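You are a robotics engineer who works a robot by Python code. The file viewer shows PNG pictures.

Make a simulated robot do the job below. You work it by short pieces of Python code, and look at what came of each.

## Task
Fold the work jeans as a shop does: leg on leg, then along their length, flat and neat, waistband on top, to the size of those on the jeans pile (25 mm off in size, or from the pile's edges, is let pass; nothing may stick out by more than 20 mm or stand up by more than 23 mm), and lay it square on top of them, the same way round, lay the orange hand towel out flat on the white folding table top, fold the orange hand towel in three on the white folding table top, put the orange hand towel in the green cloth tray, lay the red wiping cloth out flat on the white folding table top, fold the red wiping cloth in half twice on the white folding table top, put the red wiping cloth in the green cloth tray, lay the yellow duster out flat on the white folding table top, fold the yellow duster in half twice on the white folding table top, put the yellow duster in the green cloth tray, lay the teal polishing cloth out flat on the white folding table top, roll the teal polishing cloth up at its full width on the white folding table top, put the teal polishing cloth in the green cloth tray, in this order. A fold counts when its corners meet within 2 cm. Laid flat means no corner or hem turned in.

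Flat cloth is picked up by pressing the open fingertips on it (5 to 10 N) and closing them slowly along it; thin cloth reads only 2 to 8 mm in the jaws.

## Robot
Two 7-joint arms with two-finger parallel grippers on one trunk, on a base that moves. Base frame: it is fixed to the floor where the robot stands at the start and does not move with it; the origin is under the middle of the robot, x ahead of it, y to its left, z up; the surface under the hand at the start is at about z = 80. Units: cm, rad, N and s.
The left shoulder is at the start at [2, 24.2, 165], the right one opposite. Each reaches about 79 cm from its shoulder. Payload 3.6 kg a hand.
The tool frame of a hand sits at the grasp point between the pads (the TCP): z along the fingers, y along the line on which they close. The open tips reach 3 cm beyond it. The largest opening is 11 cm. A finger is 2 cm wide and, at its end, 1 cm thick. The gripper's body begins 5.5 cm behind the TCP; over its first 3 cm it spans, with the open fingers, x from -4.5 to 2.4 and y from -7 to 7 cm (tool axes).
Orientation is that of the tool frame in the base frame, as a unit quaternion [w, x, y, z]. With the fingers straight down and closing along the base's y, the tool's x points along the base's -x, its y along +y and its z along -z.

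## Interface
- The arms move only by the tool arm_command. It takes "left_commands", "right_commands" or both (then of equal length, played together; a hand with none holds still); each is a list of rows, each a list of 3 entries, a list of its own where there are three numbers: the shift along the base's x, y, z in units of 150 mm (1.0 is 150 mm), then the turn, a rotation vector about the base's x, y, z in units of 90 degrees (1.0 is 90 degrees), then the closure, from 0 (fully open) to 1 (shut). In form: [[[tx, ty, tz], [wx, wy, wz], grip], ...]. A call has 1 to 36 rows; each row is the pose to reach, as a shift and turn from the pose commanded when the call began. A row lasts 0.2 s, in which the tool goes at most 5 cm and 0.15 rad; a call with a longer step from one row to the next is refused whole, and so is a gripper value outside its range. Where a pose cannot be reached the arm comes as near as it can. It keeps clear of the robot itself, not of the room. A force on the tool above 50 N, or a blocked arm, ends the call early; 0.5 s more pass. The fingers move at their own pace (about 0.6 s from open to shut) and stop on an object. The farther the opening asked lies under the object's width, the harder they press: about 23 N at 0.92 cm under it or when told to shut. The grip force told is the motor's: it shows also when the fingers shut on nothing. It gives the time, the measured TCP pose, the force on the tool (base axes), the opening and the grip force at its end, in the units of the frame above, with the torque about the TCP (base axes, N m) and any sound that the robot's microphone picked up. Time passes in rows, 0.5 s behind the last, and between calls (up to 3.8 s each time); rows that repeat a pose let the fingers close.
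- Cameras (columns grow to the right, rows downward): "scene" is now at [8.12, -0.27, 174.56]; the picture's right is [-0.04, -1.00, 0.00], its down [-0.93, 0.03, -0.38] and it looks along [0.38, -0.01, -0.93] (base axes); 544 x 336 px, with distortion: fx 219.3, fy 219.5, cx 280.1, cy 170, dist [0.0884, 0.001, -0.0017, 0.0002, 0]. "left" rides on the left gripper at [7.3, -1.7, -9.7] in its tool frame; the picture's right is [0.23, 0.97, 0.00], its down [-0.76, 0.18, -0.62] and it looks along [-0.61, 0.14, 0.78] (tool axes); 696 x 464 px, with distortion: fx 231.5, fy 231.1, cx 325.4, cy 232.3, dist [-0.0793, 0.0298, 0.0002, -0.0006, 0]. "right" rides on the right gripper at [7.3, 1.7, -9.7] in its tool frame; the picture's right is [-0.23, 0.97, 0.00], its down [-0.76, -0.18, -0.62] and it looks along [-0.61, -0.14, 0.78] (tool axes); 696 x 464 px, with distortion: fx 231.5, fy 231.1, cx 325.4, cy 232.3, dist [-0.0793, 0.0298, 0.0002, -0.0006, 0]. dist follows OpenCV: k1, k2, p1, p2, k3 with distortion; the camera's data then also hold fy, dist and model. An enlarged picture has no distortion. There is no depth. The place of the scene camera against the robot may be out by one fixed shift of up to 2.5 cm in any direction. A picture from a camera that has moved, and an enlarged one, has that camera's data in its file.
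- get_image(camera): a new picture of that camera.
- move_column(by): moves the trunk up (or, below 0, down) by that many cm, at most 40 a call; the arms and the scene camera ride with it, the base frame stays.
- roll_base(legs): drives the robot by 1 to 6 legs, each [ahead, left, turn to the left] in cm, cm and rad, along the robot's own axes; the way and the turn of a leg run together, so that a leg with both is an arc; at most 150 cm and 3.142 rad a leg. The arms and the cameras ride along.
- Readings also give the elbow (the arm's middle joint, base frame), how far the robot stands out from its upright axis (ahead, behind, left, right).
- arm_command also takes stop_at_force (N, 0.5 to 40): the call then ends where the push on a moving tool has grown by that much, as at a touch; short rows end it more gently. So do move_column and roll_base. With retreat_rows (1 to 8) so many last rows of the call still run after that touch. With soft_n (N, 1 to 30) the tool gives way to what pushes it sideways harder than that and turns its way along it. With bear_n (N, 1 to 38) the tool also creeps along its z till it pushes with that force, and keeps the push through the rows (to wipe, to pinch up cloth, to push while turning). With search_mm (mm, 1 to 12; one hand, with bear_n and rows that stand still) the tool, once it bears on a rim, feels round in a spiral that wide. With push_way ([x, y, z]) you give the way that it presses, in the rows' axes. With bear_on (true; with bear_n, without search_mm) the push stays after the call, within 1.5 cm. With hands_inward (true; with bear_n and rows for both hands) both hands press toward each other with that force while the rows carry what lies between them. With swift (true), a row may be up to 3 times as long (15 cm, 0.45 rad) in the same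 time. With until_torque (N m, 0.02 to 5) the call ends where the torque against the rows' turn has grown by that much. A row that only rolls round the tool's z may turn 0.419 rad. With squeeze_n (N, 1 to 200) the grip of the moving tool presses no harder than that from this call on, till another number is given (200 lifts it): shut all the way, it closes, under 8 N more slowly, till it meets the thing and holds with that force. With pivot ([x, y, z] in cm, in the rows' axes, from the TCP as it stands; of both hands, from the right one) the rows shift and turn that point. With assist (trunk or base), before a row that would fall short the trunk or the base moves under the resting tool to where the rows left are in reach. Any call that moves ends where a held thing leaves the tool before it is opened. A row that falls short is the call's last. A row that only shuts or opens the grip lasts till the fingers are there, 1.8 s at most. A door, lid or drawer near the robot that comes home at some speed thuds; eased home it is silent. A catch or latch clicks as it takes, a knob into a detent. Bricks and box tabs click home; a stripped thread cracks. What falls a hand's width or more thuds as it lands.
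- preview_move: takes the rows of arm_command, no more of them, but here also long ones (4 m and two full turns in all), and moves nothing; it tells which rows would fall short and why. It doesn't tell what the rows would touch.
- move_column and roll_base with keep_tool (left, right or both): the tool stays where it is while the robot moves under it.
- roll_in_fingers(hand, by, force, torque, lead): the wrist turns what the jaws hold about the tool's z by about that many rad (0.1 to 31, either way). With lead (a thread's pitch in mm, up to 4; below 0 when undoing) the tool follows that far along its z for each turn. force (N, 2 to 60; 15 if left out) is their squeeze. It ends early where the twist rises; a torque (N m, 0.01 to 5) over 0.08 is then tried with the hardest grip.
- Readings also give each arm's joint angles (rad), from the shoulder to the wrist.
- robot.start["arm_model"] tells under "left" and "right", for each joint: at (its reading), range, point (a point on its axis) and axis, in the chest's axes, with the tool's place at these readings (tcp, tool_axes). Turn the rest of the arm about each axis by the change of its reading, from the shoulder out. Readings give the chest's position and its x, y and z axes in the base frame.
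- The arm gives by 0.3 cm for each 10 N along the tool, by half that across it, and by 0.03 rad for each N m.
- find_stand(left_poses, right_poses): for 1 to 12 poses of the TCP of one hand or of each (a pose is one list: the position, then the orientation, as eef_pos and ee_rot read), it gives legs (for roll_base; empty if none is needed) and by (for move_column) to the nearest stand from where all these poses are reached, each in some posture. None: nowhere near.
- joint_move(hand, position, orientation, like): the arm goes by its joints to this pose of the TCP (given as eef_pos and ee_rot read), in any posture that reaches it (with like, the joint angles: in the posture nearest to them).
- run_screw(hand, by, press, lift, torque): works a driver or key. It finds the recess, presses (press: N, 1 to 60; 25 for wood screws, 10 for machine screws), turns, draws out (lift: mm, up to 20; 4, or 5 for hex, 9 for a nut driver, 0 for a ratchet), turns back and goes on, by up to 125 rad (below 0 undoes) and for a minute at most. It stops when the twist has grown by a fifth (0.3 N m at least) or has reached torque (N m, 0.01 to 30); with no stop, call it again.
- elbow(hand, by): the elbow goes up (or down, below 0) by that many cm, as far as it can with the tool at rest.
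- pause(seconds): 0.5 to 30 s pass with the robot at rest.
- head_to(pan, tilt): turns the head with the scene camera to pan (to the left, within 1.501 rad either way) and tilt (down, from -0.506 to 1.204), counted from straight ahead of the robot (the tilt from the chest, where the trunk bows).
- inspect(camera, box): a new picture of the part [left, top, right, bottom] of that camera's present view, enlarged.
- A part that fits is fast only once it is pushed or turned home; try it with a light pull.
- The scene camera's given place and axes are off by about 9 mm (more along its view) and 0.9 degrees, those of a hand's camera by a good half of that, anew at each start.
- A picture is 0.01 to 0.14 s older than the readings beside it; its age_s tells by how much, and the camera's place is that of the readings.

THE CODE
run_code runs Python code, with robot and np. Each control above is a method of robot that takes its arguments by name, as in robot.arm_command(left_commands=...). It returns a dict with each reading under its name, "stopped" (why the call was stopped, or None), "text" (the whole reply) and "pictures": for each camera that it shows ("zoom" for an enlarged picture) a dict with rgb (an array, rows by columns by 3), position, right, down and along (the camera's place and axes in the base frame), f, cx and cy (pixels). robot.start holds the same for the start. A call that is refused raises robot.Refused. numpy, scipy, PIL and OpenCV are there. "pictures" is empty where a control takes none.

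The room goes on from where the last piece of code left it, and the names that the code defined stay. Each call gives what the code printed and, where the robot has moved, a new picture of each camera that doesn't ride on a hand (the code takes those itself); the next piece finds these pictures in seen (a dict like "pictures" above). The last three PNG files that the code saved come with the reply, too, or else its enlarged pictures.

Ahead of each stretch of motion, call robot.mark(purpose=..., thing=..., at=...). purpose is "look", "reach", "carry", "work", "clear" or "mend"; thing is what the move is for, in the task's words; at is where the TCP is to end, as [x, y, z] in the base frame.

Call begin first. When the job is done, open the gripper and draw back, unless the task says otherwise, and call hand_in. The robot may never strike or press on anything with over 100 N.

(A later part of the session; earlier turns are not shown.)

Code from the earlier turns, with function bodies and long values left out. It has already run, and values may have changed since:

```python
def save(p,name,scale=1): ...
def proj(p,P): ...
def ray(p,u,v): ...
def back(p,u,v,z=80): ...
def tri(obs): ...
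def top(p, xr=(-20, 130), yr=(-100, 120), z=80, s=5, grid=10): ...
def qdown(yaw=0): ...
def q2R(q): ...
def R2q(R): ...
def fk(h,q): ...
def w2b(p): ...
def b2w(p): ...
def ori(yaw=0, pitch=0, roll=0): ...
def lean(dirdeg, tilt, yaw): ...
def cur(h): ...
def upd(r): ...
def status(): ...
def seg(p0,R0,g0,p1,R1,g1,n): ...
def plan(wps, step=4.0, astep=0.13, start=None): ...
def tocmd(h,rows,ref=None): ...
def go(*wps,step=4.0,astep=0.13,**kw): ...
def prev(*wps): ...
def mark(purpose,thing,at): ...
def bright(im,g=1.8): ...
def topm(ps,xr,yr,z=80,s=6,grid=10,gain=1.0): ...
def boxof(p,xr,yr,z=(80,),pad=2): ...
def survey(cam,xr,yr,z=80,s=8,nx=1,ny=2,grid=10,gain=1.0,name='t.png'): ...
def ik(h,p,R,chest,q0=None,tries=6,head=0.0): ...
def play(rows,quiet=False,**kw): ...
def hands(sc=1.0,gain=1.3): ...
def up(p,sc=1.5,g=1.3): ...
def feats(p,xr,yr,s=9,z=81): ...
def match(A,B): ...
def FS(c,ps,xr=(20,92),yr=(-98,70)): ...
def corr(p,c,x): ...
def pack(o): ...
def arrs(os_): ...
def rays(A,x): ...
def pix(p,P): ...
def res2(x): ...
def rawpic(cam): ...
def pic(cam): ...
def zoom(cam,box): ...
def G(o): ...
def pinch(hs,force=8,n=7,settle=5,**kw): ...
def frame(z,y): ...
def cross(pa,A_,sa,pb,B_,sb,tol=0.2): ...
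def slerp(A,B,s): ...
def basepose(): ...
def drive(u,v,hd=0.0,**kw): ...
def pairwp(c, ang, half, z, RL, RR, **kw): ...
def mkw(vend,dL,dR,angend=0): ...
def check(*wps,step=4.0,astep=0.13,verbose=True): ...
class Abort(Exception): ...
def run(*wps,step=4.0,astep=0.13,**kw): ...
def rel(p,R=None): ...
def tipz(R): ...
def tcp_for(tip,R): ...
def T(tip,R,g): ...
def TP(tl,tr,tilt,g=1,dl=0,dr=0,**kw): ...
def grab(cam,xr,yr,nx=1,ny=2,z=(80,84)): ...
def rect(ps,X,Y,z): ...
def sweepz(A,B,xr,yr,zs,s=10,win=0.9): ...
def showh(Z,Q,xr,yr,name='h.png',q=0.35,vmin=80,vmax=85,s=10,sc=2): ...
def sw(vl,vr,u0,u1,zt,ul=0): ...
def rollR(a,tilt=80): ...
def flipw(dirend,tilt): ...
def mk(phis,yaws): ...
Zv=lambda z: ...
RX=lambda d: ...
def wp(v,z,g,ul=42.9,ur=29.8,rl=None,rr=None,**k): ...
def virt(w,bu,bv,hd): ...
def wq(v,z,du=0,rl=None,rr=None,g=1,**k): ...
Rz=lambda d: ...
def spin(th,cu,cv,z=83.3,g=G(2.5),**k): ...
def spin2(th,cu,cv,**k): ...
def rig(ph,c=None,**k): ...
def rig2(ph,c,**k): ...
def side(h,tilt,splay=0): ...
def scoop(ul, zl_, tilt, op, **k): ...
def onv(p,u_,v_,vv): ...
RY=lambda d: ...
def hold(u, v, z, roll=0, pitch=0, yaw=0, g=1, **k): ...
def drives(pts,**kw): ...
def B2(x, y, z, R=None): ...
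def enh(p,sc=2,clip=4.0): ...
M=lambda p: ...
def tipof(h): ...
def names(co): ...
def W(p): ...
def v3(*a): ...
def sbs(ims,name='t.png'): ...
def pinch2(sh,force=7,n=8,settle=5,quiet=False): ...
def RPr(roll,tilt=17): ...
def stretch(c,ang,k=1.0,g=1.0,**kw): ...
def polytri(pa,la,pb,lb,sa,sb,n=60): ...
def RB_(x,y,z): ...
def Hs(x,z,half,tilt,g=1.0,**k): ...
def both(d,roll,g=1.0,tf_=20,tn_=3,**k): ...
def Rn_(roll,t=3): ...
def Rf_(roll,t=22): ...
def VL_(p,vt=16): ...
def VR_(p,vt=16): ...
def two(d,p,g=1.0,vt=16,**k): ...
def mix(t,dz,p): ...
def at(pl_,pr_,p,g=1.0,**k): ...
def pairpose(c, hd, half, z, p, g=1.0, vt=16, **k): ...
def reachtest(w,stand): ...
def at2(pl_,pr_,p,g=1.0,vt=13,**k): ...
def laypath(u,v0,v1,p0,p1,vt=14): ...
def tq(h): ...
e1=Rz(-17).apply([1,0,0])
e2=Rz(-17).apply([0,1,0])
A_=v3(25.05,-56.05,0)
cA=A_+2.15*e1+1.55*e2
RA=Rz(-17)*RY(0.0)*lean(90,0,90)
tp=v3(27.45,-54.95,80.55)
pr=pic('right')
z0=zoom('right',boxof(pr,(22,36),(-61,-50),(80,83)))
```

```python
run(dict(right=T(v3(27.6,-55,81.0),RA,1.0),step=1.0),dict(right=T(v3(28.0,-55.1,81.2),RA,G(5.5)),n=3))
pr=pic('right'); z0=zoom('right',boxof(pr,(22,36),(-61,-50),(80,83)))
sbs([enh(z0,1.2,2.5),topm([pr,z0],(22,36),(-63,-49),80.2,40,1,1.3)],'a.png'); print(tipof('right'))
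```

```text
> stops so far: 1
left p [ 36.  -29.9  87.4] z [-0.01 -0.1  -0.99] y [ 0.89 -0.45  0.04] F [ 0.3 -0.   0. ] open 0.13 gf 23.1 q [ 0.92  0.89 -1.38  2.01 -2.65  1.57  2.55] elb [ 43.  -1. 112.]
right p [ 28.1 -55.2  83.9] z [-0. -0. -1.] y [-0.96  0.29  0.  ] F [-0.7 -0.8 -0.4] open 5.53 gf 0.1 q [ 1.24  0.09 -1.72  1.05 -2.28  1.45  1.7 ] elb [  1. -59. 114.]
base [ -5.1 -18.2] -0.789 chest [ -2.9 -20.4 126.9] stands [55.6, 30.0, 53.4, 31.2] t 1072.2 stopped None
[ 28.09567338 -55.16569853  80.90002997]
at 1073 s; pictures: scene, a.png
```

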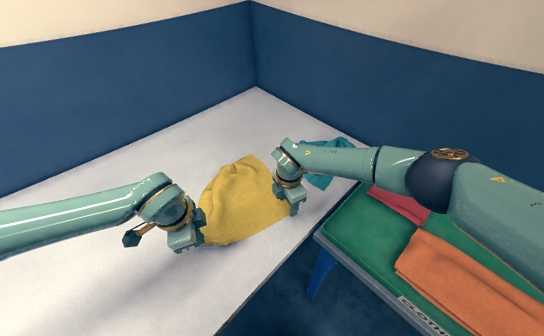

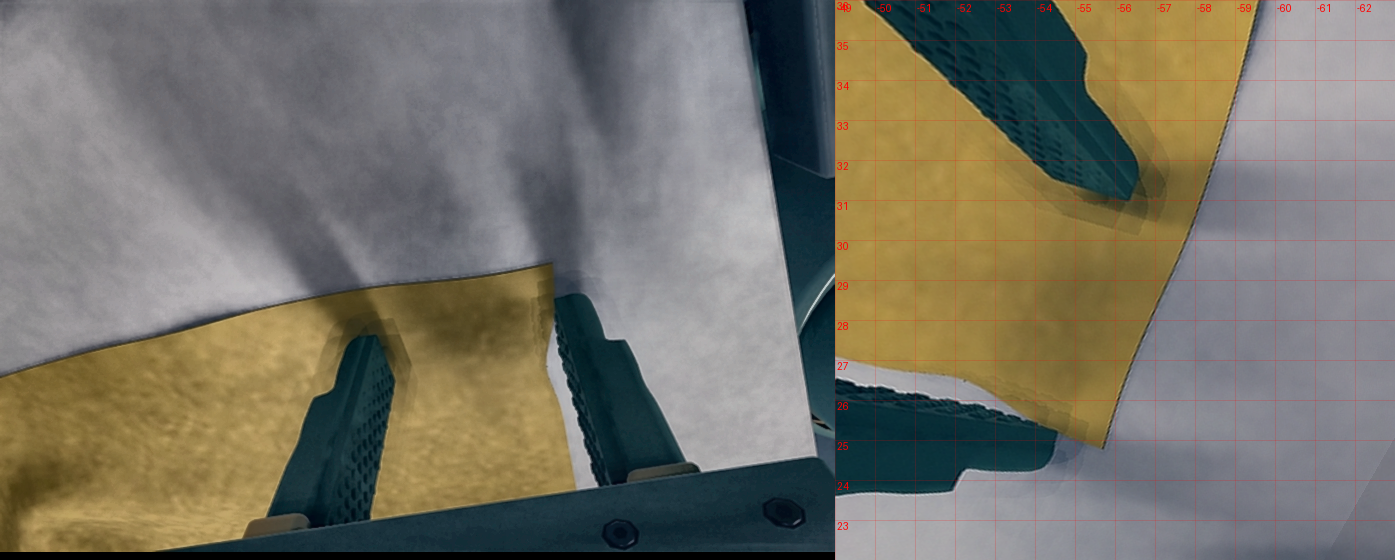

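```python
RA=Rz(-17)*RY(-0.2)*lean(90,0,90)
tp=v3(27.7,-54.9,80.5)
go(dict(right=T(tp,RA,G(5.5)),n=6),dict(right=T(tp+1.6*e1,RA,1.0),n=12),dict(right=T(tp+1.6*e1,RA,1.0),n=1),bear_n=8)
print(tipof('right'),cur('right')[1].as_matrix()[:,1])
pr=pic('right'); z0=zoom('right',boxof(pr,(22,36),(-61,-50),(80,83)))
sbs([enh(z0,1.4,2.5)],'a.png')
```

```text
> stops so far: 1
left p [ 36.  -29.9  87.4] z [-0.   -0.1  -0.99] y [ 0.89 -0.45  0.05] F [-0.6 -0.2  0.6] open 0.13 gf 23.0 q [ 0.92  0.89 -1.38  2.01 -2.65  1.57  2.55] elb [ 43.  -1. 112.]
right p [ 29.3 -55.2  83.1] z [ 0. -0. -1.] y [-0.96  0.29 -0.  ] F [-1.9 -0.2  8.1] open 0.38 gf 4.8 q [ 1.22  0.04 -1.7   0.93 -2.26  1.42  1.65] elb [  3. -57. 113.]
base [ -5.1 -18.2] -0.789 chest [ -3.  -20.3 126.8] stands [56.5, 30.0, 53.4, 30.0] t 1080.7 stopped None
[ 29.27053453 -55.21953337  80.13003001] [-0.95741916  0.2886711  -0.00418972]
at 1081 s; pictures: scene, a.png
```

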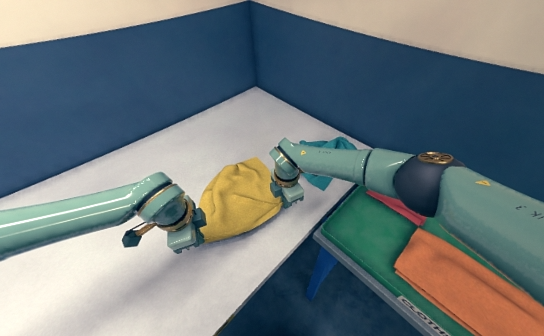

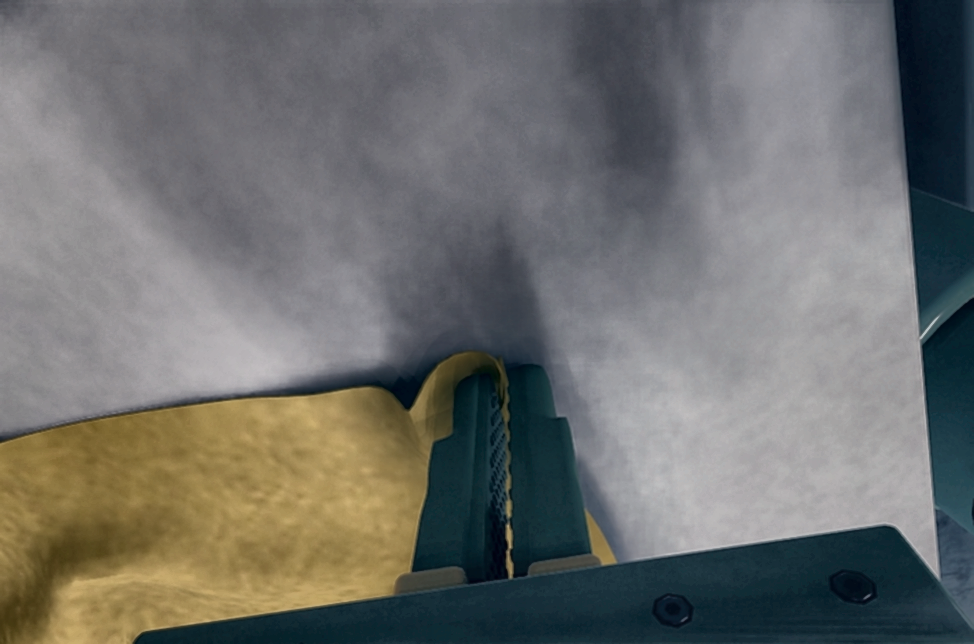

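```python
t_=tipof('right')
z0=zoom('right',boxof(pr,(t_[0]-3,t_[0]+4),(t_[1]-3,t_[1]+2),(80,83)))
r=go(dict(right=T(t_+[0,0,0.5],RA,1.0),n=4),dict(right=T(t_+[0,0,3.5],RA,1.0),step=1.2)); print(tipof('right'))
pr=pic('right'); z1=zoom('right',boxof(pr,(t_[0]-4,t_[0]+6),(t_[1]-4,t_[1]+3),(80,86)))
sbs([enh(z0,1.2,2.5),enh(z1,1.2,2.5)],'a.png')
```

```text
> stops so far: 1
left p [ 36.  -29.9  87.4] z [-0.01 -0.1  -0.99] y [ 0.89 -0.45  0.04] F [-0.5 -0.2  0.7] open 0.13 gf 23.2 q [ 0.92  0.89 -1.38  2.01 -2.65  1.57  2.55] elb [ 43.  -1. 112.]
right p [ 29.1 -55.4  86.3] z [ 0. -0. -1.] y [-0.96  0.29 -0.  ] F [ 0.  -0.2 -0.3] open 0.28 gf 3.6 q [ 1.28  0.08 -1.7   1.05 -2.25  1.48  1.68] elb [  2. -59. 115.]
base [ -5.1 -18.2] -0.789 chest [ -2.9 -20.4 127. ] stands [56.5, 30.0, 53.4, 30.9] t 1087.3 stopped None
[ 29.15600797 -55.37916942  83.33003001]
at 1088 s; pictures: scene, a.png
```

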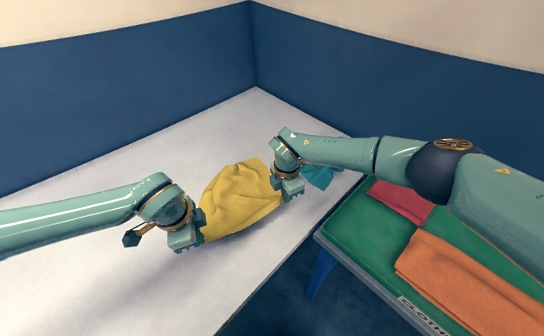

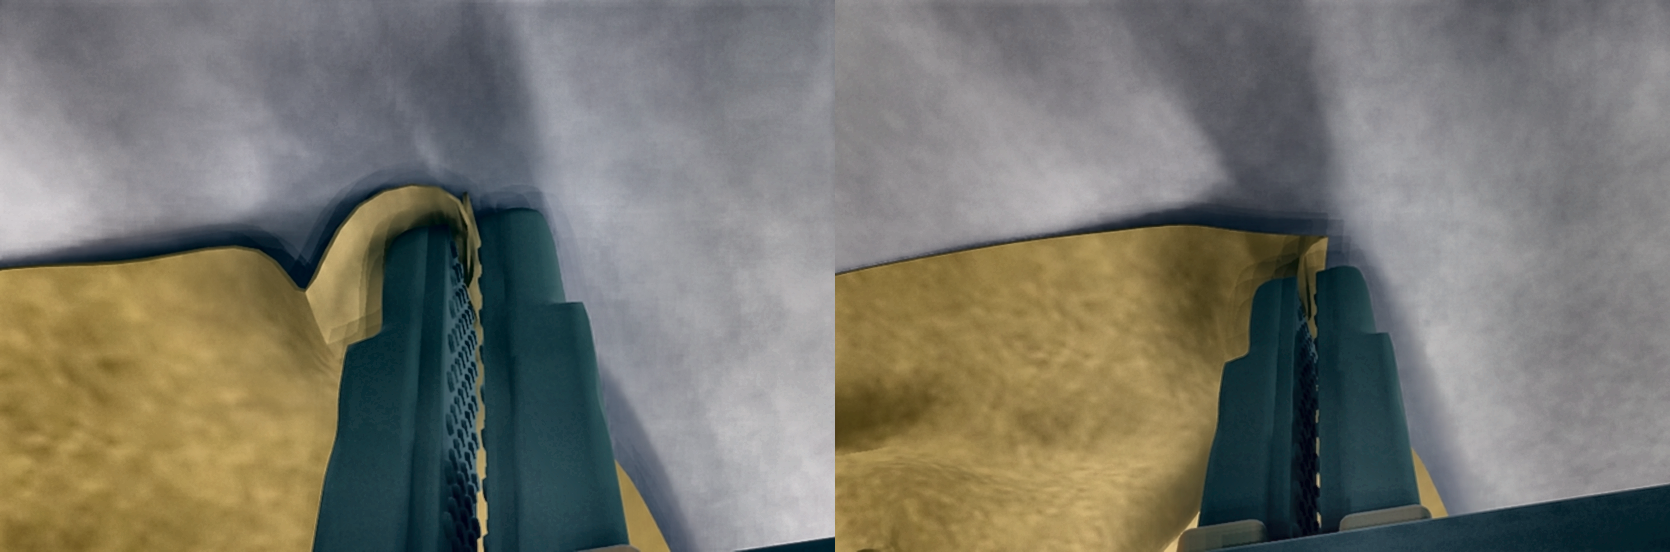

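```python
mark('carry','yellow duster',(35,-15,85))
tl,tr_=tipof('left'),tipof('right'); cen=(tl+tr_)/2; half=np.linalg.norm((tl-tr_)[:2])/2; hd0=-np.degrees(np.arctan2((tl-tr_)[0],(tl-tr_)[1])); print(cen,half,hd0)
run(pairpose((34,-43),-16,13.2,90,-6,vt=6,step=2.5),pairpose((37,-44),-20,13.4,104,-16,vt=8,step=3),pairpose((37,-43),-26,13.5,118,-25,vt=10,step=3.5))
a,b=hands()
p=pic('scene'); zs=zoom('scene',boxof(p,(25,50),(-60,-26),(82,120))); sbs([enh(zs,1.5,2)],'a.png')
```

```text
[ 32.58091766 -42.78467058  83.88767848] 13.05187371355112 -15.212963378664751
  > stops so far: 1
left p [ 42.1 -30.  120.8] z [ 0.3  -0.33 -0.89] y [ 0.81 -0.4   0.42] F [-0.2 -0.2  0.2] open 0.13 gf 22.7 q [ 1.61  1.08 -1.09  2.29 -2.46  2.13  2.28] elb [ 46.   2. 127.]
right p [ 29.8 -54.9 120.6] z [ 0.45 -0.02 -0.89] y [-0.82  0.4  -0.42] F [ 0.6  0.5 -0.1] open 0.28 gf 2.4 q [ 1.76  0.39 -1.36  1.69 -2.21  1.7   2.  ] elb [ -4. -66. 131.]
base [ -5.1 -18.2] -0.789 chest [ -2.9 -20.4 127. ] stands [54.6, 30.0, 57.3, 39.8] t 1091.1 stopped None
at 1092 s; pictures: scene, hands.png, a.png
```

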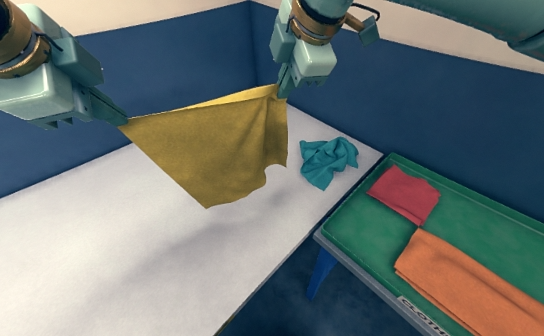

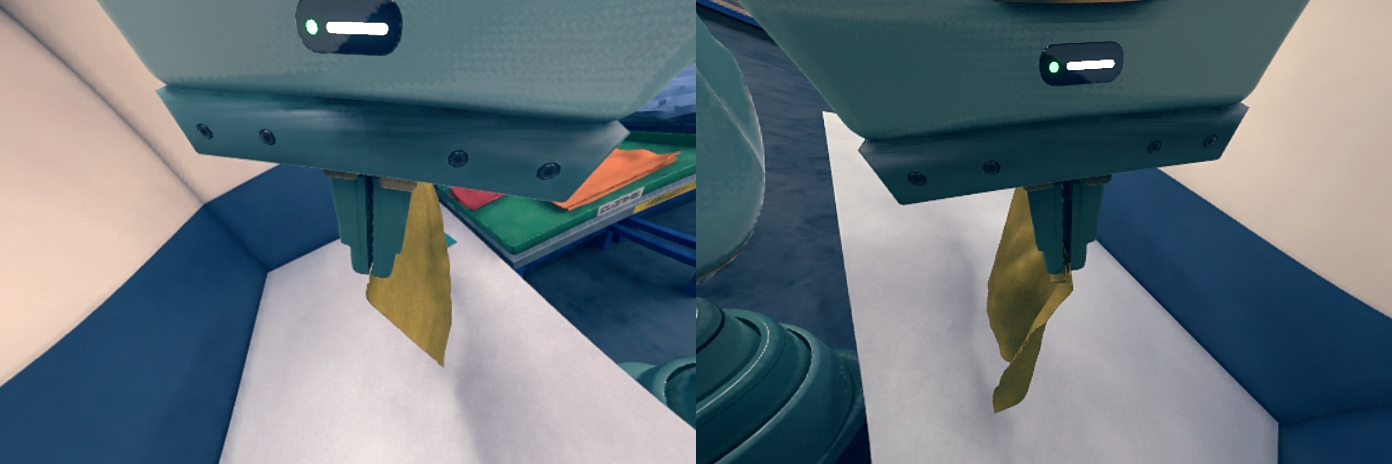

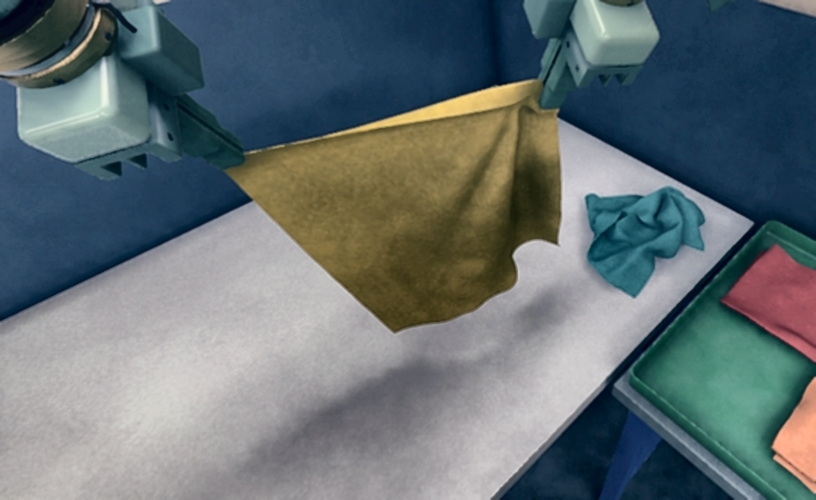

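```python
drive(-3.5,-10,30)
C_=np.array([45.0,3.0]); H1=45.0; d1=np.array([np.cos(np.radians(H1)),np.sin(np.radians(H1))]); l1=np.array([-d1[1],d1[0]])
hf=13.75
def PP(s,z,p,g=1.0,vt=8,hf_=None,**k): return pairpose(C_+s*d1,H1,hf_ or hf,z,p,g=g,vt=vt,**k)
LP=[PP(17,116,-36,vt=10),PP(19,112.5,-38,vt=10,step=2.5),PP(13,108.5,-34,vt=10,step=2.5),PP(-2,95,-24,step=2.5),PP(-11,85,-16,vt=6,step=2.5),PP(-14,81.5,-12,vt=5,step=1.5)]
print(check(*LP))
a,b=hands()
```

```text
left p [ 20.6  32.4 120.8] z [ 0.4   0.2  -0.89] y [0.6  0.68 0.42] F [ 0.9  0.3 -0.1] open 0.13 gf 22.9 q [ 1.61  1.08 -1.09  2.29 -2.46  2.13  2.28] elb [ -9.  45. 127.]
right p [ 41.3  13.7 120.6] z [ 0.14  0.42 -0.89] y [-0.61 -0.68 -0.42] F [0.2 0.2 0.1] open 0.28 gf 3.3 q [ 1.76  0.39 -1.36  1.69 -2.21  1.7   2.  ] elb [ 43. -22. 131.]
base [ -3.5 -10. ] 0.505 chest [ -0.8  -8.5 126.9] stands [54.6, 29.7, 57.4, 39.7] t 1097.0 stopped None
PREVIEW(29 rows): left hand would fall short: row 21, 22, 23, 24, 25, 26, 27, 28, 29 (row 21: joint 5, 7 at its end (1 is at the shoulder); short by 1.2 cm and 0.0 rad; another posture of the arm reaches the last pose; with assist the robot looks for a place from which the rows are in reach)
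False
at 1098 s; pictures: scene, hands.png
```

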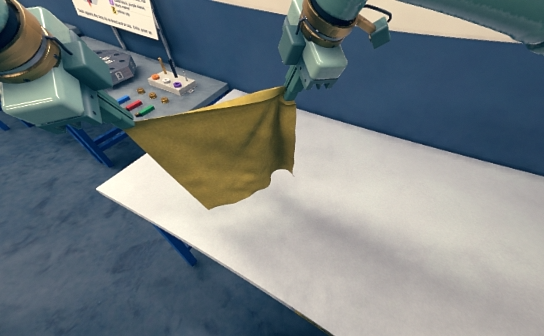

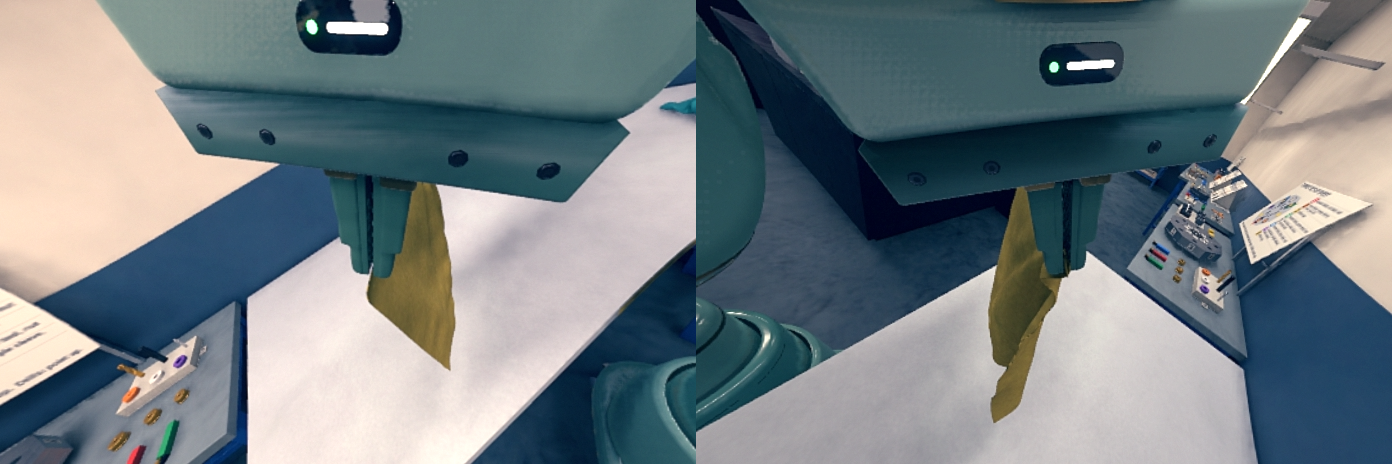

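```python
def okq(*w):
    return check(*w,verbose=False)
def setC(c,h):
    global C_,H1,d1,l1
    C_=np.array(c,float); H1=h; d1=np.array([np.cos(np.radians(H1)),np.sin(np.radians(H1))]); l1=np.array([-d1[1],d1[0]])
def layY(pe=-6,vte=5): return [PP(17,116,-36,vt=10),PP(19,112.5,-38,vt=10,step=2.5),PP(13,108.5,-34,vt=10,step=2.5),PP(-2,95,-18,step=2.5),PP(-11,85,pe-3,vt=vte,step=2.5),PP(-14,81.5,pe,vt=vte,step=1.5)]
for c,h in [((45,3),45),((45,8),45),((45,8),38),((45,12),40),((44,10),35),((46,6),35),((45,14),45)]:
    setC(c,h)
    r1=okq(*layY()); r2=okq(PP(-14,95,-10),PP(-14,80,0,vt=0)); r3=okq(PP(0,95,-20),PP(13,81.5,-35,vt=8))
    print(c,h,r1,r2,r3)
```

```text
(45, 3) 45 False True False
(45, 8) 45 True True True
(45, 8) 38 True True True
(45, 12) 40 True True True
(44, 10) 35 True True True
(46, 6) 35 True True True
(45, 14) 45 True True False
at 1099 s; pictures: scene
```

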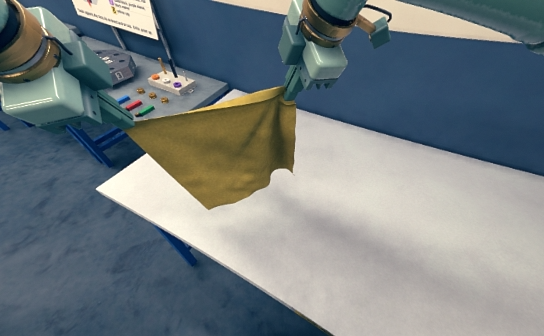

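```python
setC((44.5,8),43)
for stand in [(-2,19,-22),(-3,22,-28)]:
    for (t,z,p) in [(14,80.5,-2),(0,90,-18),(-13,82,-35)]:
        print(stand,t,reachtest(pairpose(C_+7.75*d1+t*l1,H1-90,6,z,p,vt=12),stand)[:150])
LP=layY(); print(check(*LP))
run(*LP[:2]); print(tipof('left'),tipof('right'))
a,b=hands()
p=pic('scene'); zs=zoom('scene',boxof(p,(42,72),(6,36),(80,114))); sbs([enh(zs,1.5,2)],'a.png')
```

```text
(-2, 19, -22) 14 every row is in reach
(-2, 19, -22) 0 every row is in reach
(-2, 19, -22) -13 right hand would fall short: row 1 (row 1: joint 5, 7 at its end (1 is at the shoulder); short by 1.0 cm and 0.035 rad; another posture of the arm rea
(-3, 22, -28) 14 every row is in reach
(-3, 22, -28) 0 every row is in reach
(-3, 22, -28) -13 every row is in reach
True
  > stops so far: 1
left p [ 47.3  30.2 114.8] z [ 0.56  0.29 -0.78] y [0.58 0.54 0.61] F [ 1.3 -0.4 -1. ] open 0.13 gf 22.3 q [ 1.65  0.41 -1.47  1.44 -2.62  1.56  2.38] elb [ 10.  36. 127.]
right p [ 66.8   9.1 115. ] z [ 0.32  0.54 -0.78] y [-0.58 -0.54 -0.61] F [ 0.   0.3 -0.4] open 0.28 gf 1.8 q [ 1.58  0.45 -1.28  1.01 -2.12  1.26  1.44] elb [ 43. -24. 125.]
base [ -3.5 -10. ] 0.504 chest [ -0.7  -8.6 127. ] stands [73.5, 29.7, 40.6, 42.5] t 1101.8 stopped None
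[ 49.01506669  31.04489148 112.4955043 ] [ 67.74051053  10.70005248 112.66534922]
at 1103 s; pictures: scene, hands.png, a.png
```

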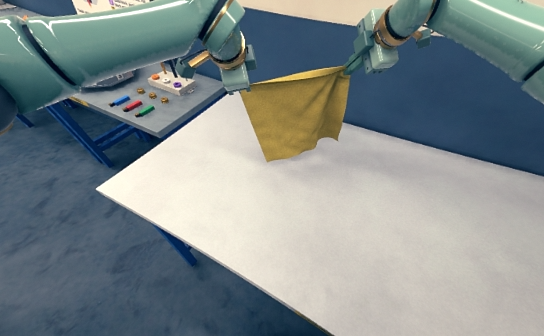

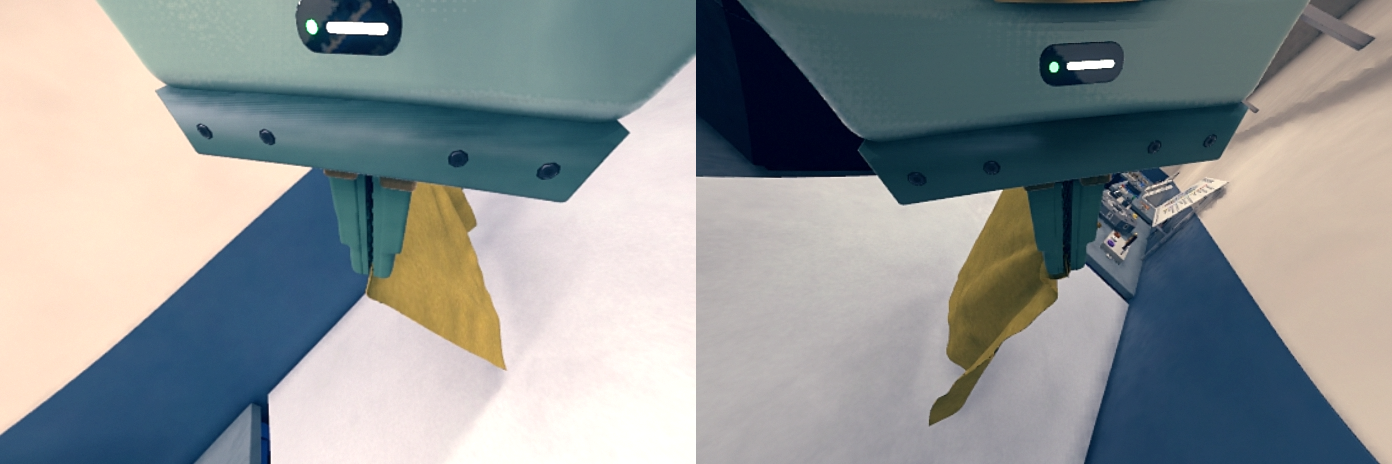

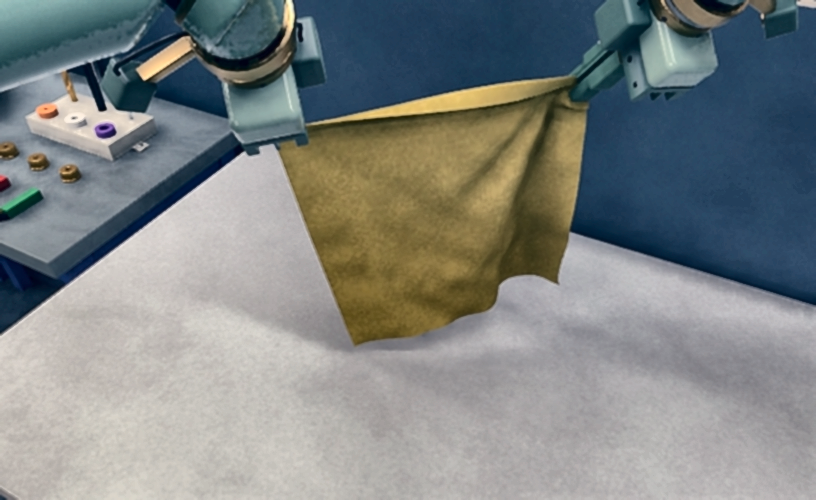

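```python
def PQ(s,z,p,ds=0,dz=0,g=1.0,vt=8,hf_=None,**k):
    w=PP(s,z,p,g=g,vt=vt,hf_=hf_,**k); w2=PP(s+ds,z+dz,p,g=g,vt=vt,hf_=hf_); w['right']=w2['right']; return w
LP=[PQ(18,111.2,-37,0,-1.8,vt=10,step=2),PQ(12,108,-33,0,-1.8,vt=10,hf_=13.85,step=2.5),PQ(-2,95,-18,0.8,-1.0,hf_=13.85,step=2.5),PQ(-11,85,-9,1.5,-0.3,vt=5,hf_=13.85,step=2.5),PQ(-14.2,81.3,-6,1.8,0,vt=5,hf_=13.85,step=1.5)]
run(*LP); print(tipof('left'),tipof('right'))
psv=survey('scene',(18,72),(-20,36),z=80.2,s=14,nx=2,ny=2,grid=5,gain=1.1,name='a.png'); a,b=hands()
```

```text
> stops so far: 1 | stopped in row 7 (left hand): the held thing left the tool; the commanded pose is now the measured one
STOPPED stopped in row 7 (left hand): the held thing left the tool; the commanded pose is now the measured one
left p [ 42.1  25.  110.2] z [ 0.51  0.24 -0.83] y [0.61 0.58 0.54] F [0.7 0.1 0.5] open 0.01 gf 15.2 q [ 1.59  0.47 -1.52  1.71 -2.68  1.65  2.56] elb [  9.  38. 125.]
right p [ 61.7   4.4 108.1] z [ 0.28  0.49 -0.83] y [-0.62 -0.57 -0.54] F [-1.  -0.9 -0.8] open 0.28 gf 2.6 q [ 1.44  0.66 -1.32  1.39 -2.21  1.26  1.66] elb [ 44. -31. 122.]
base [ -3.5 -10. ] 0.504 chest [ -0.7  -8.4 127.1] stands [66.6, 29.7, 41.8, 48.3] t 1107.6 stopped stopped in row 7 (left hand): the held thing left the tool; the commanded pose is now the measured one
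Traceback (most recent call last):
  File "code350", line 4, in <module>
    run(*LP); print(tipof('left'),tipof('right'))
    ~~~^^^^^
  File "code52", line 14, in run
    if r['stopped'] and 'stop_at_force' not in kw: raise Abort(r['stopped'])
                                                   ^^^^^^^^^^^^^^^^^^^^^^^^^
Abort: stopped in row 7 (left hand): the held thing left the tool; the commanded pose is now the measured one
at 1108 s; pictures: scene
```

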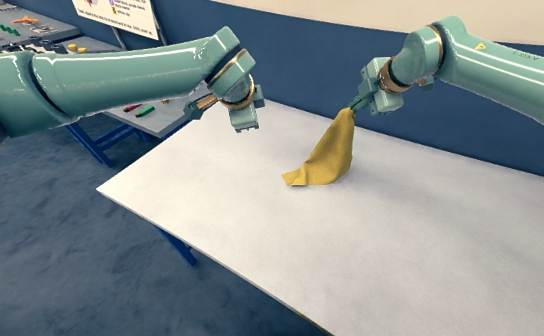

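```python
p=pic('scene'); zs=zoom('scene',boxof(p,(44,70),(0,26),(80,108))); sbs([enh(zs,1.6,2)],'a.png')
pl=pic('left'); pr=pic('right')
bl=boxof(pl,(46,68),(0,26),(80,106)); br=boxof(pr,(46,68),(0,26),(80,104)); print(bl,br)
zl=zoom('left',bl); zr=zoom('right',br)
sbs([enh(zl,1.3,2).rotate(180),enh(zr,1.3,2).rotate(180)],'b.png'); print(tipof('right'),tipof('left'))
```

```text
[np.float64(121.92835919685763), np.float64(71.07888591845972), np.float64(393.3533042259156), np.float64(373.44100970114954)] [np.float64(244.21386715141438), 0, np.float64(584.1972128239931), np.float64(317.36526980021506)]
[ 62.54469513   5.83911138 105.6135041 ] [ 43.60824598  25.74798287 107.74780729]
at 1113 s; pictures: a.png, b.png
```

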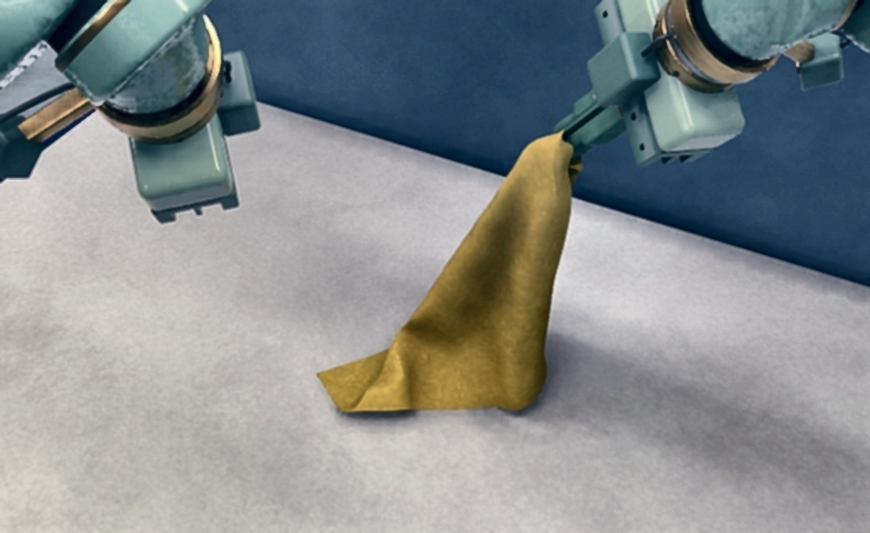

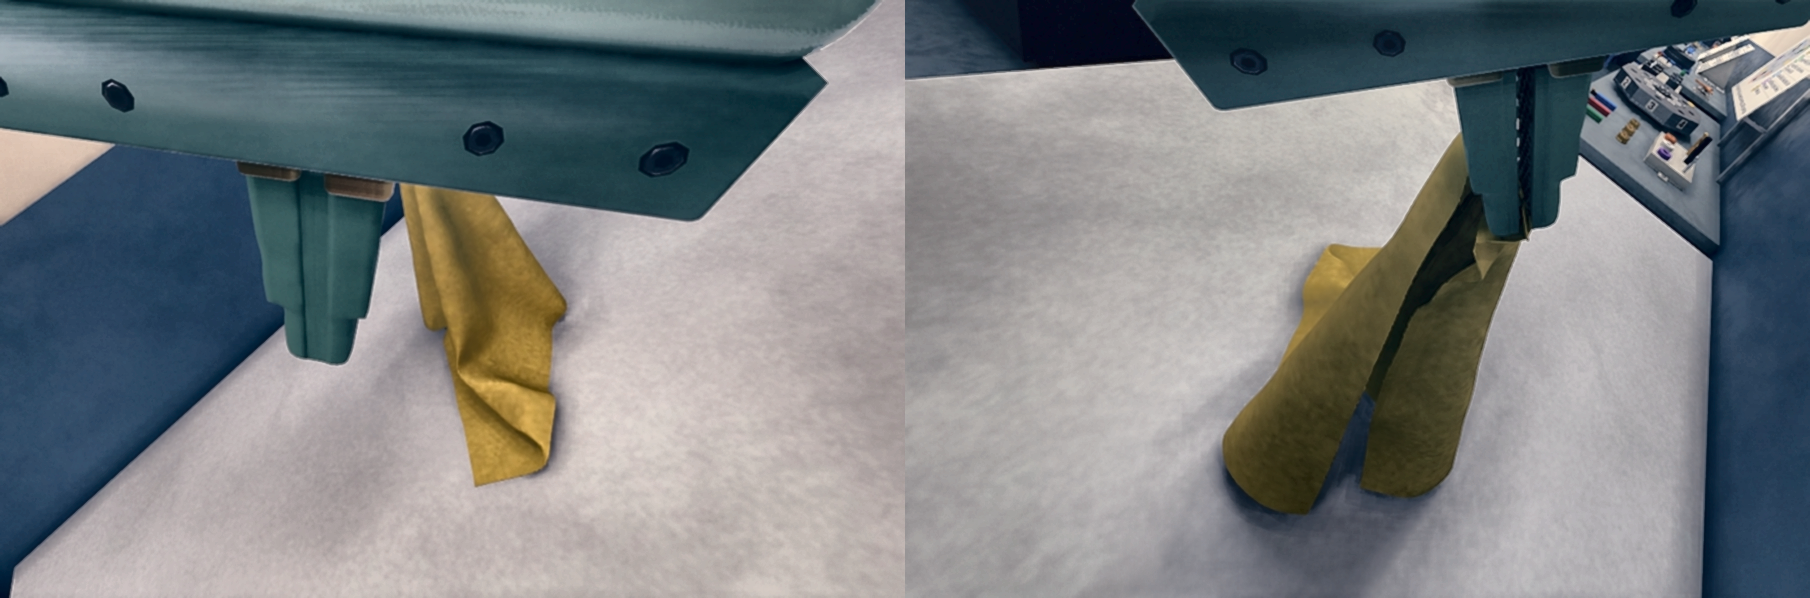

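```python
bu,bv,hr=basepose(); HD=np.degrees(hr)
mark('mend','yellow duster',RB_(44,2,99))
Rr0=cur('right')[1]
for yaw in (-60,-75):
    w1=dict(right=T(RB_(55,-12,116),Rz(yaw*0.3)*Rr0,1.0),left=T(RB_(50,20,105),Rz(HD)*lean(-55,45,275),G(3.0)))
    w2=dict(right=T(RB_(47,-7,128),Rz(yaw)*Rr0,1.0),left=T(RB_(39,13,100),Rz(HD)*lean(-70,68,290),G(3.0)))
    print(yaw,check(w1,w2))
```

```text
-60 True
-75 True
at 1113 s; pictures: scene
```

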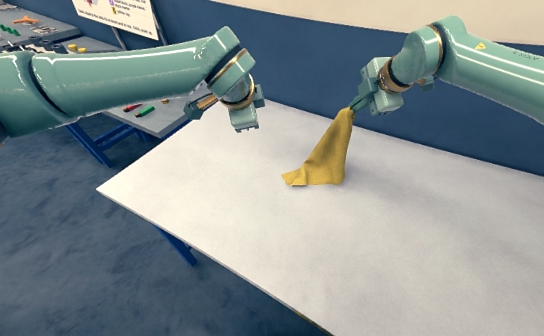

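```python
yaw=-65
w1=dict(right=T(RB_(57,-14,116),Rz(yaw*0.3)*Rr0,1.0),left=T(RB_(50,20,105),Rz(HD)*lean(-55,45,275),G(3.0)),step=3)
w2=dict(right=T(RB_(47,-7,128),Rz(yaw)*Rr0,1.0),left=T(RB_(39,13,100),Rz(HD)*lean(-70,68,290),G(3.0)),step=3)
run(w1,w2)
def look2(c,r=12,zr_=(82,112),sc=1.5):
    p=pic('scene'); pl=pic('left')
    zs=zoom('scene',boxof(p,(c[0]-r,c[0]+r),(c[1]-r,c[1]+r),zr_)); zl=zoom('left',boxof(pl,(c[0]-r*0.6,c[0]+r*0.6),(c[1]-r*0.6,c[1]+r*0.6),zr_))
    sbs([enh(zs,sc,2),enh(zl,sc,2)],'a.png'); print(zs['rgb'].shape,zl['rgb'].shape); return zs,zl
zs,zl=look2(tipof('right')); a,b=hands()
```

```text
> stops so far: 1
left p [ 22.1  22.1 101.1] z [ 0.7  -0.61 -0.37] y [0.65 0.76 0.  ] F [0.9 0.3 0.5] open 3.01 gf 0.0 q [ 0.55  1.2  -0.99  2.16 -1.24  0.41  1.95] elb [-18.  42. 116.]
right p [ 39.3   6.8 130.7] z [ 0.56 -0.04 -0.83] y [-0.78  0.32 -0.54] F [ 0.1 -0.1 -0.1] open 0.28 gf 2.6 q [ 2.19  0.23 -1.54  1.69 -2.55  2.48  2.82] elb [ 38. -19. 142.]
base [ -3.5 -10. ] 0.504 chest [ -0.8  -8.5 126.9] stands [48.2, 29.7, 59.7, 33.8] t 1116.6 stopped None
(333, 544, 3) (460, 696, 3)
at 1118 s; pictures: scene, a.png, hands.png
```

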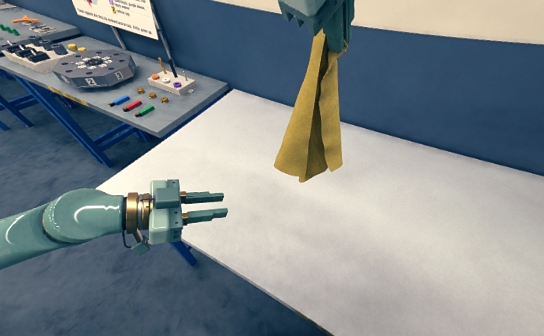

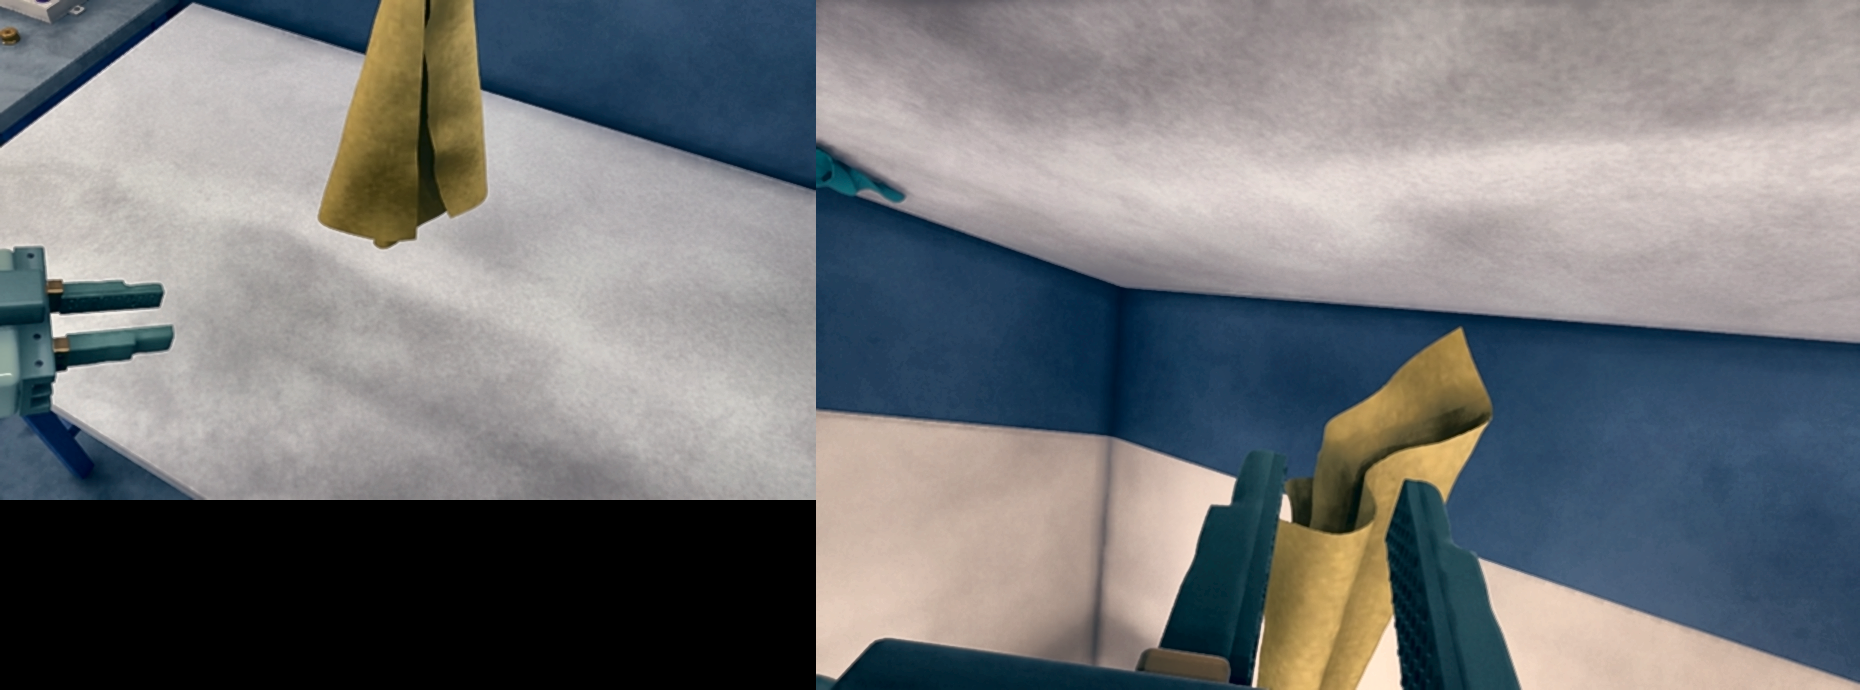

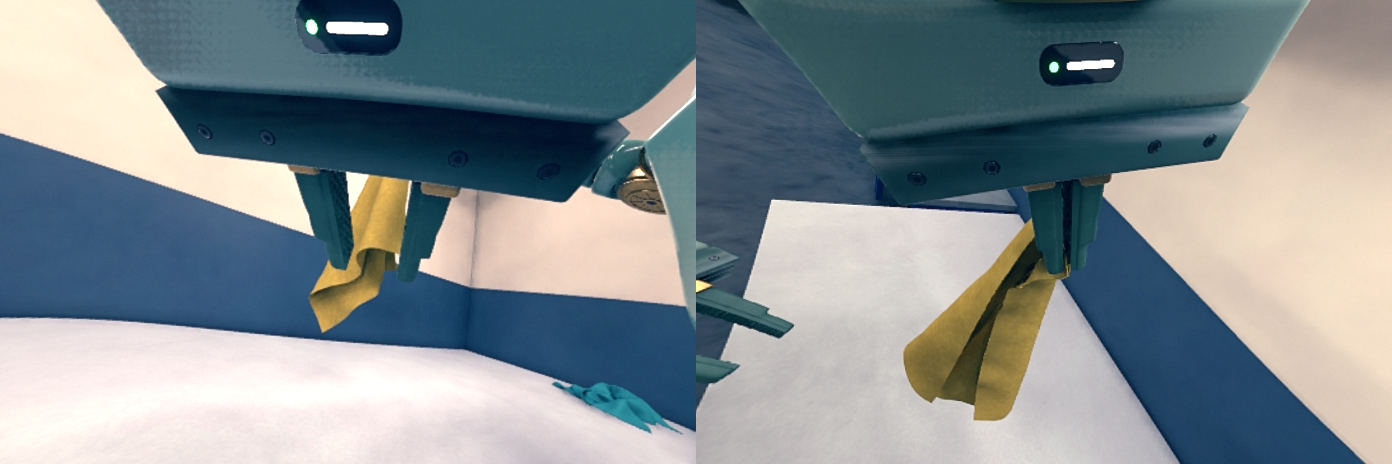

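```python
p=pic('scene'); pr=pic('right')
zs=zoom('scene',[262,120,358,190]); zr=zoom('right',[695-330,463-435,695-195,463-330])
sbs([enh(zs,1.5,2),enh(zr,1.3,2)],'a.png'); print(zs['rgb'].shape,zr['rgb'].shape)
```

```text
(333, 544, 3) (460, 696, 3)
at 1121 s; pictures: a.png
```

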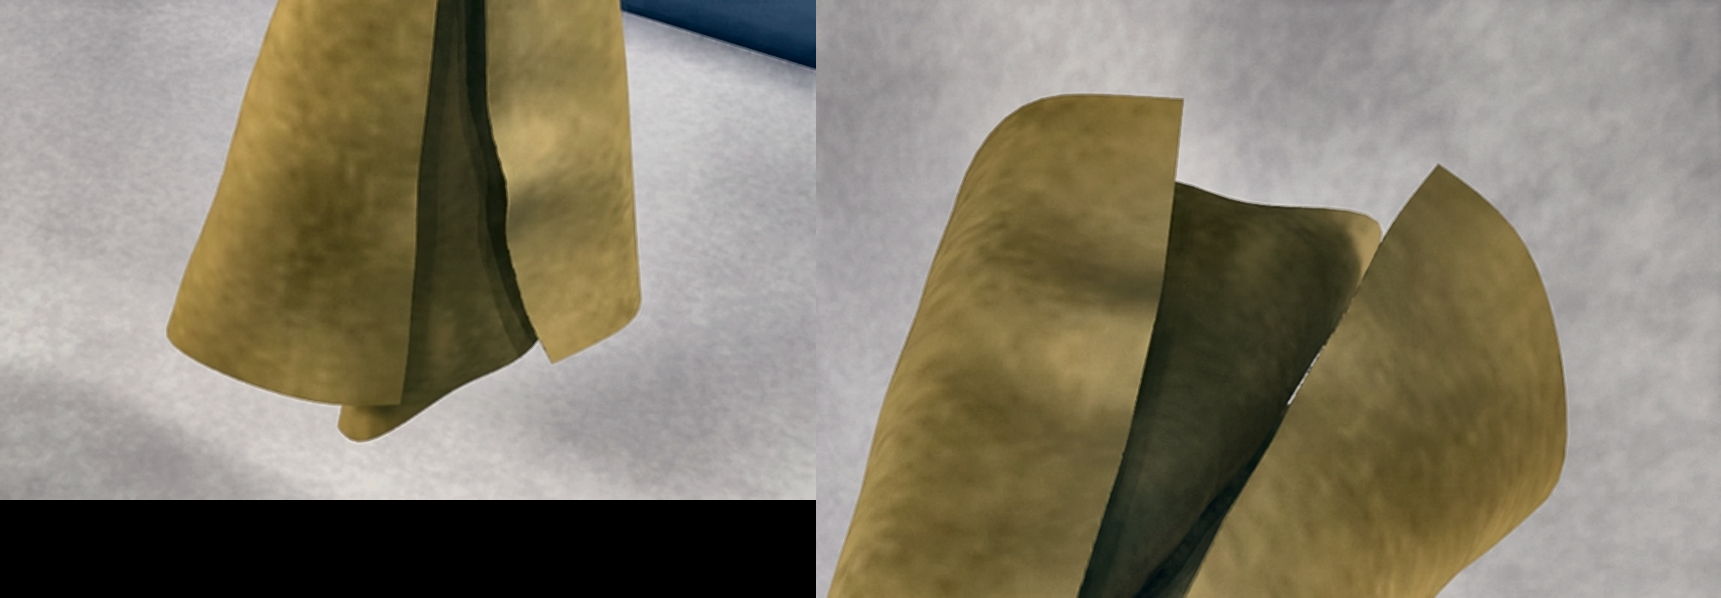

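```python
Bc=tri([(zs,553/1.5,363/1.5),(zr,(1183-816)/1.3,99/1.3)]); Cc=tri([(zs,401/1.5,404/1.5),(zr,(1438-816)/1.3,164/1.3)]); print('B',Bc,'C',Cc)
LBm=[(1183-816,99),(1130-816,96),(1070-816,94),(1030-816,103),(995-816,130),(970-816,162)]
polytri(zs,[(580,351),(610,334),(632,320),(641,305)],zr,LBm,1.5,1.3)
LCm=[(1438-816,164),(1480-816,196),(1520-816,235),(1548-816,295),(1563-816,370),(1566-816,440),(1555-816,490)]
polytri(zs,[(350,405),(300,398),(250,382),(200,360),(170,342)],zr,LCm,1.5,1.3)
print('hemB'); polytri(zs,[(530,320),(512,260),(505,190),(488,100)],zr,[(1183-816,99),(1175-816,190),(1162-816,290),(1135-816,410),(1110-816,510),(1078-816,597)],1.5,1.3)
for z_ in (98,99,100): print(z_,[np.round(back(zr,x/1.3,y/1.3,z_)[:2],1).tolist() for x,y in LBm],[np.round(back(zr,x/1.3,y/1.3,z_)[:2],1).tolist() for x,y in LCm])
```

```text
B (array([ 41.00201124,   3.32615434, 102.97242199]), [np.float64(0.3591837512347079), np.float64(0.3591837512347101)]) C (array([ 36.62741674,   6.67139496, 103.73186331]), [np.float64(0.3819604320805005), np.float64(0.3819604320805006)])
(580, 351) [ 43.6   2.6 101.2] 0.02 [267.  94.]
(610, 334) [46.6  2.3 99.3] 0.06 [180. 130.]
(632, 320) [ 45.8   1.9 101.1] 0.34 [180. 130.]
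(641, 305) [ 45.2   1.8 102.5] 0.4 [180. 130.]
(350, 405) [ 36.4   7.8 103. ] 0.02 [648. 184.]
(300, 398) [ 35.5   9.1 103.5] 0.01 [705. 237.]
(250, 382) [ 35.2  10.7 103.7] 0.03 [736. 314.]
(200, 360) [ 35.2  12.4 103.8] 0.02 [748. 396.]
(170, 342) [ 35.3  13.5 103.9] 0.01 [748. 449.]
hemB
(530, 320) [ 40.5   3.9 105. ] 0.02 [365. 122.]
(512, 260) [ 40.1   4.7 107.4] 0.02 [358. 200.]
(505, 190) [ 39.5   5.2 110.5] 0.02 [349. 268.]
(488, 100) [ 39.4   6.1 113.4] 0.03 [324. 386.]
98 [[42.6, 4.2], [43.8, 3.5], [45.1, 2.7], [46.1, 2.4], [47.2, 2.4], [48.1, 2.7]] [[37.8, 8.2], [37.1, 9.3], [36.5, 10.5], [36.2, 12.0], [36.1, 13.9], [36.3, 15.6], [36.7, 16.8]]
99 [[42.3, 4.1], [43.4, 3.4], [44.7, 2.6], [45.7, 2.3], [46.7, 2.4], [47.6, 2.7]] [[37.6, 8.0], [36.9, 9.1], [36.3, 10.2], [36.0, 11.7], [35.9, 13.5], [36.1, 15.2], [36.5, 16.4]]
100 [[42.0, 4.0], [43.0, 3.3], [44.3, 2.6], [45.3, 2.3], [46.3, 2.3], [47.2, 2.6]] [[37.4, 7.8], [36.7, 8.8], [36.2, 9.9], [35.8, 11.4], [35.8, 13.2], [35.9, 14.8], [36.3, 16.0]]
at 1121 s; pictures: none, as the robot has not moved
```

```python
RG=lean(-4,70,356); zg=RG.as_matrix()[:,2]; print(RG.as_matrix().round(2))
tg=v3(42.6,3.2,103.9)
w1=dict(left=T(v3(27,11,105),lean(-22,69,338),G(2.6)))
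w2=dict(left=T(tg-9*zg,RG,G(2.6)),step=3); w3=dict(left=T(tg-4.5*zg,RG,G(2.6)),step=2); w4=dict(left=T(tg,RG,G(2.6)),step=1.2)
print(check(w1,w2,w3,w4))
run(w1,w2,w3)
p=pic('scene'); pl=pic('left'); pr=pic('right')
zs=zoom('scene',[262,120,358,200]); zl=zoom('left',[235,130,415,280]); zr=zoom('right',[695-330,463-450,695-170,463-330])
sbs([enh(zs,1.2,2),enh(zl,1.2,2),enh(zr,1.0,2)],'a.png'); print(tipof('left'),zs['rgb'].shape,zl['rgb'].shape)
```

```text
[[-0.34  0.07  0.94]
 [ 0.02  1.   -0.07]
 [-0.94  0.   -0.34]]
PREVIEW(14 rows): left hand would fall short: row 3, 4, 5, 6, 7, 8, 9, 10, 11, 12, 13, 14 (row 3: joint 4, 5, 7 at its end (1 is at the shoulder); short by 0.8 cm and 0.017 rad; another posture of the arm reaches the last pose; with assist the robot looks for a place from which the rows are in reach)
False
PREVIEW(10 rows): left hand would fall short: row 3, 4, 5, 6, 7, 8, 9, 10 (row 3: joint 4, 5, 7 at its end (1 is at the shoulder); short by 0.8 cm and 0.017 rad; another posture of the arm reaches the last pose; with assist the robot looks for a place from which the rows are in reach)
Traceback (most recent call last):
  File "code356", line 6, in <module>
    run(w1,w2,w3)
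    ~~~^^^^^^^^^^
  File "code52", line 12, in run
    if not check(*wps,step=step,astep=astep): raise Abort('preview')
                                              ^^^^^^^^^^^^^^^^^^^^^^
Abort: preview
at 1121 s; pictures: scene
```

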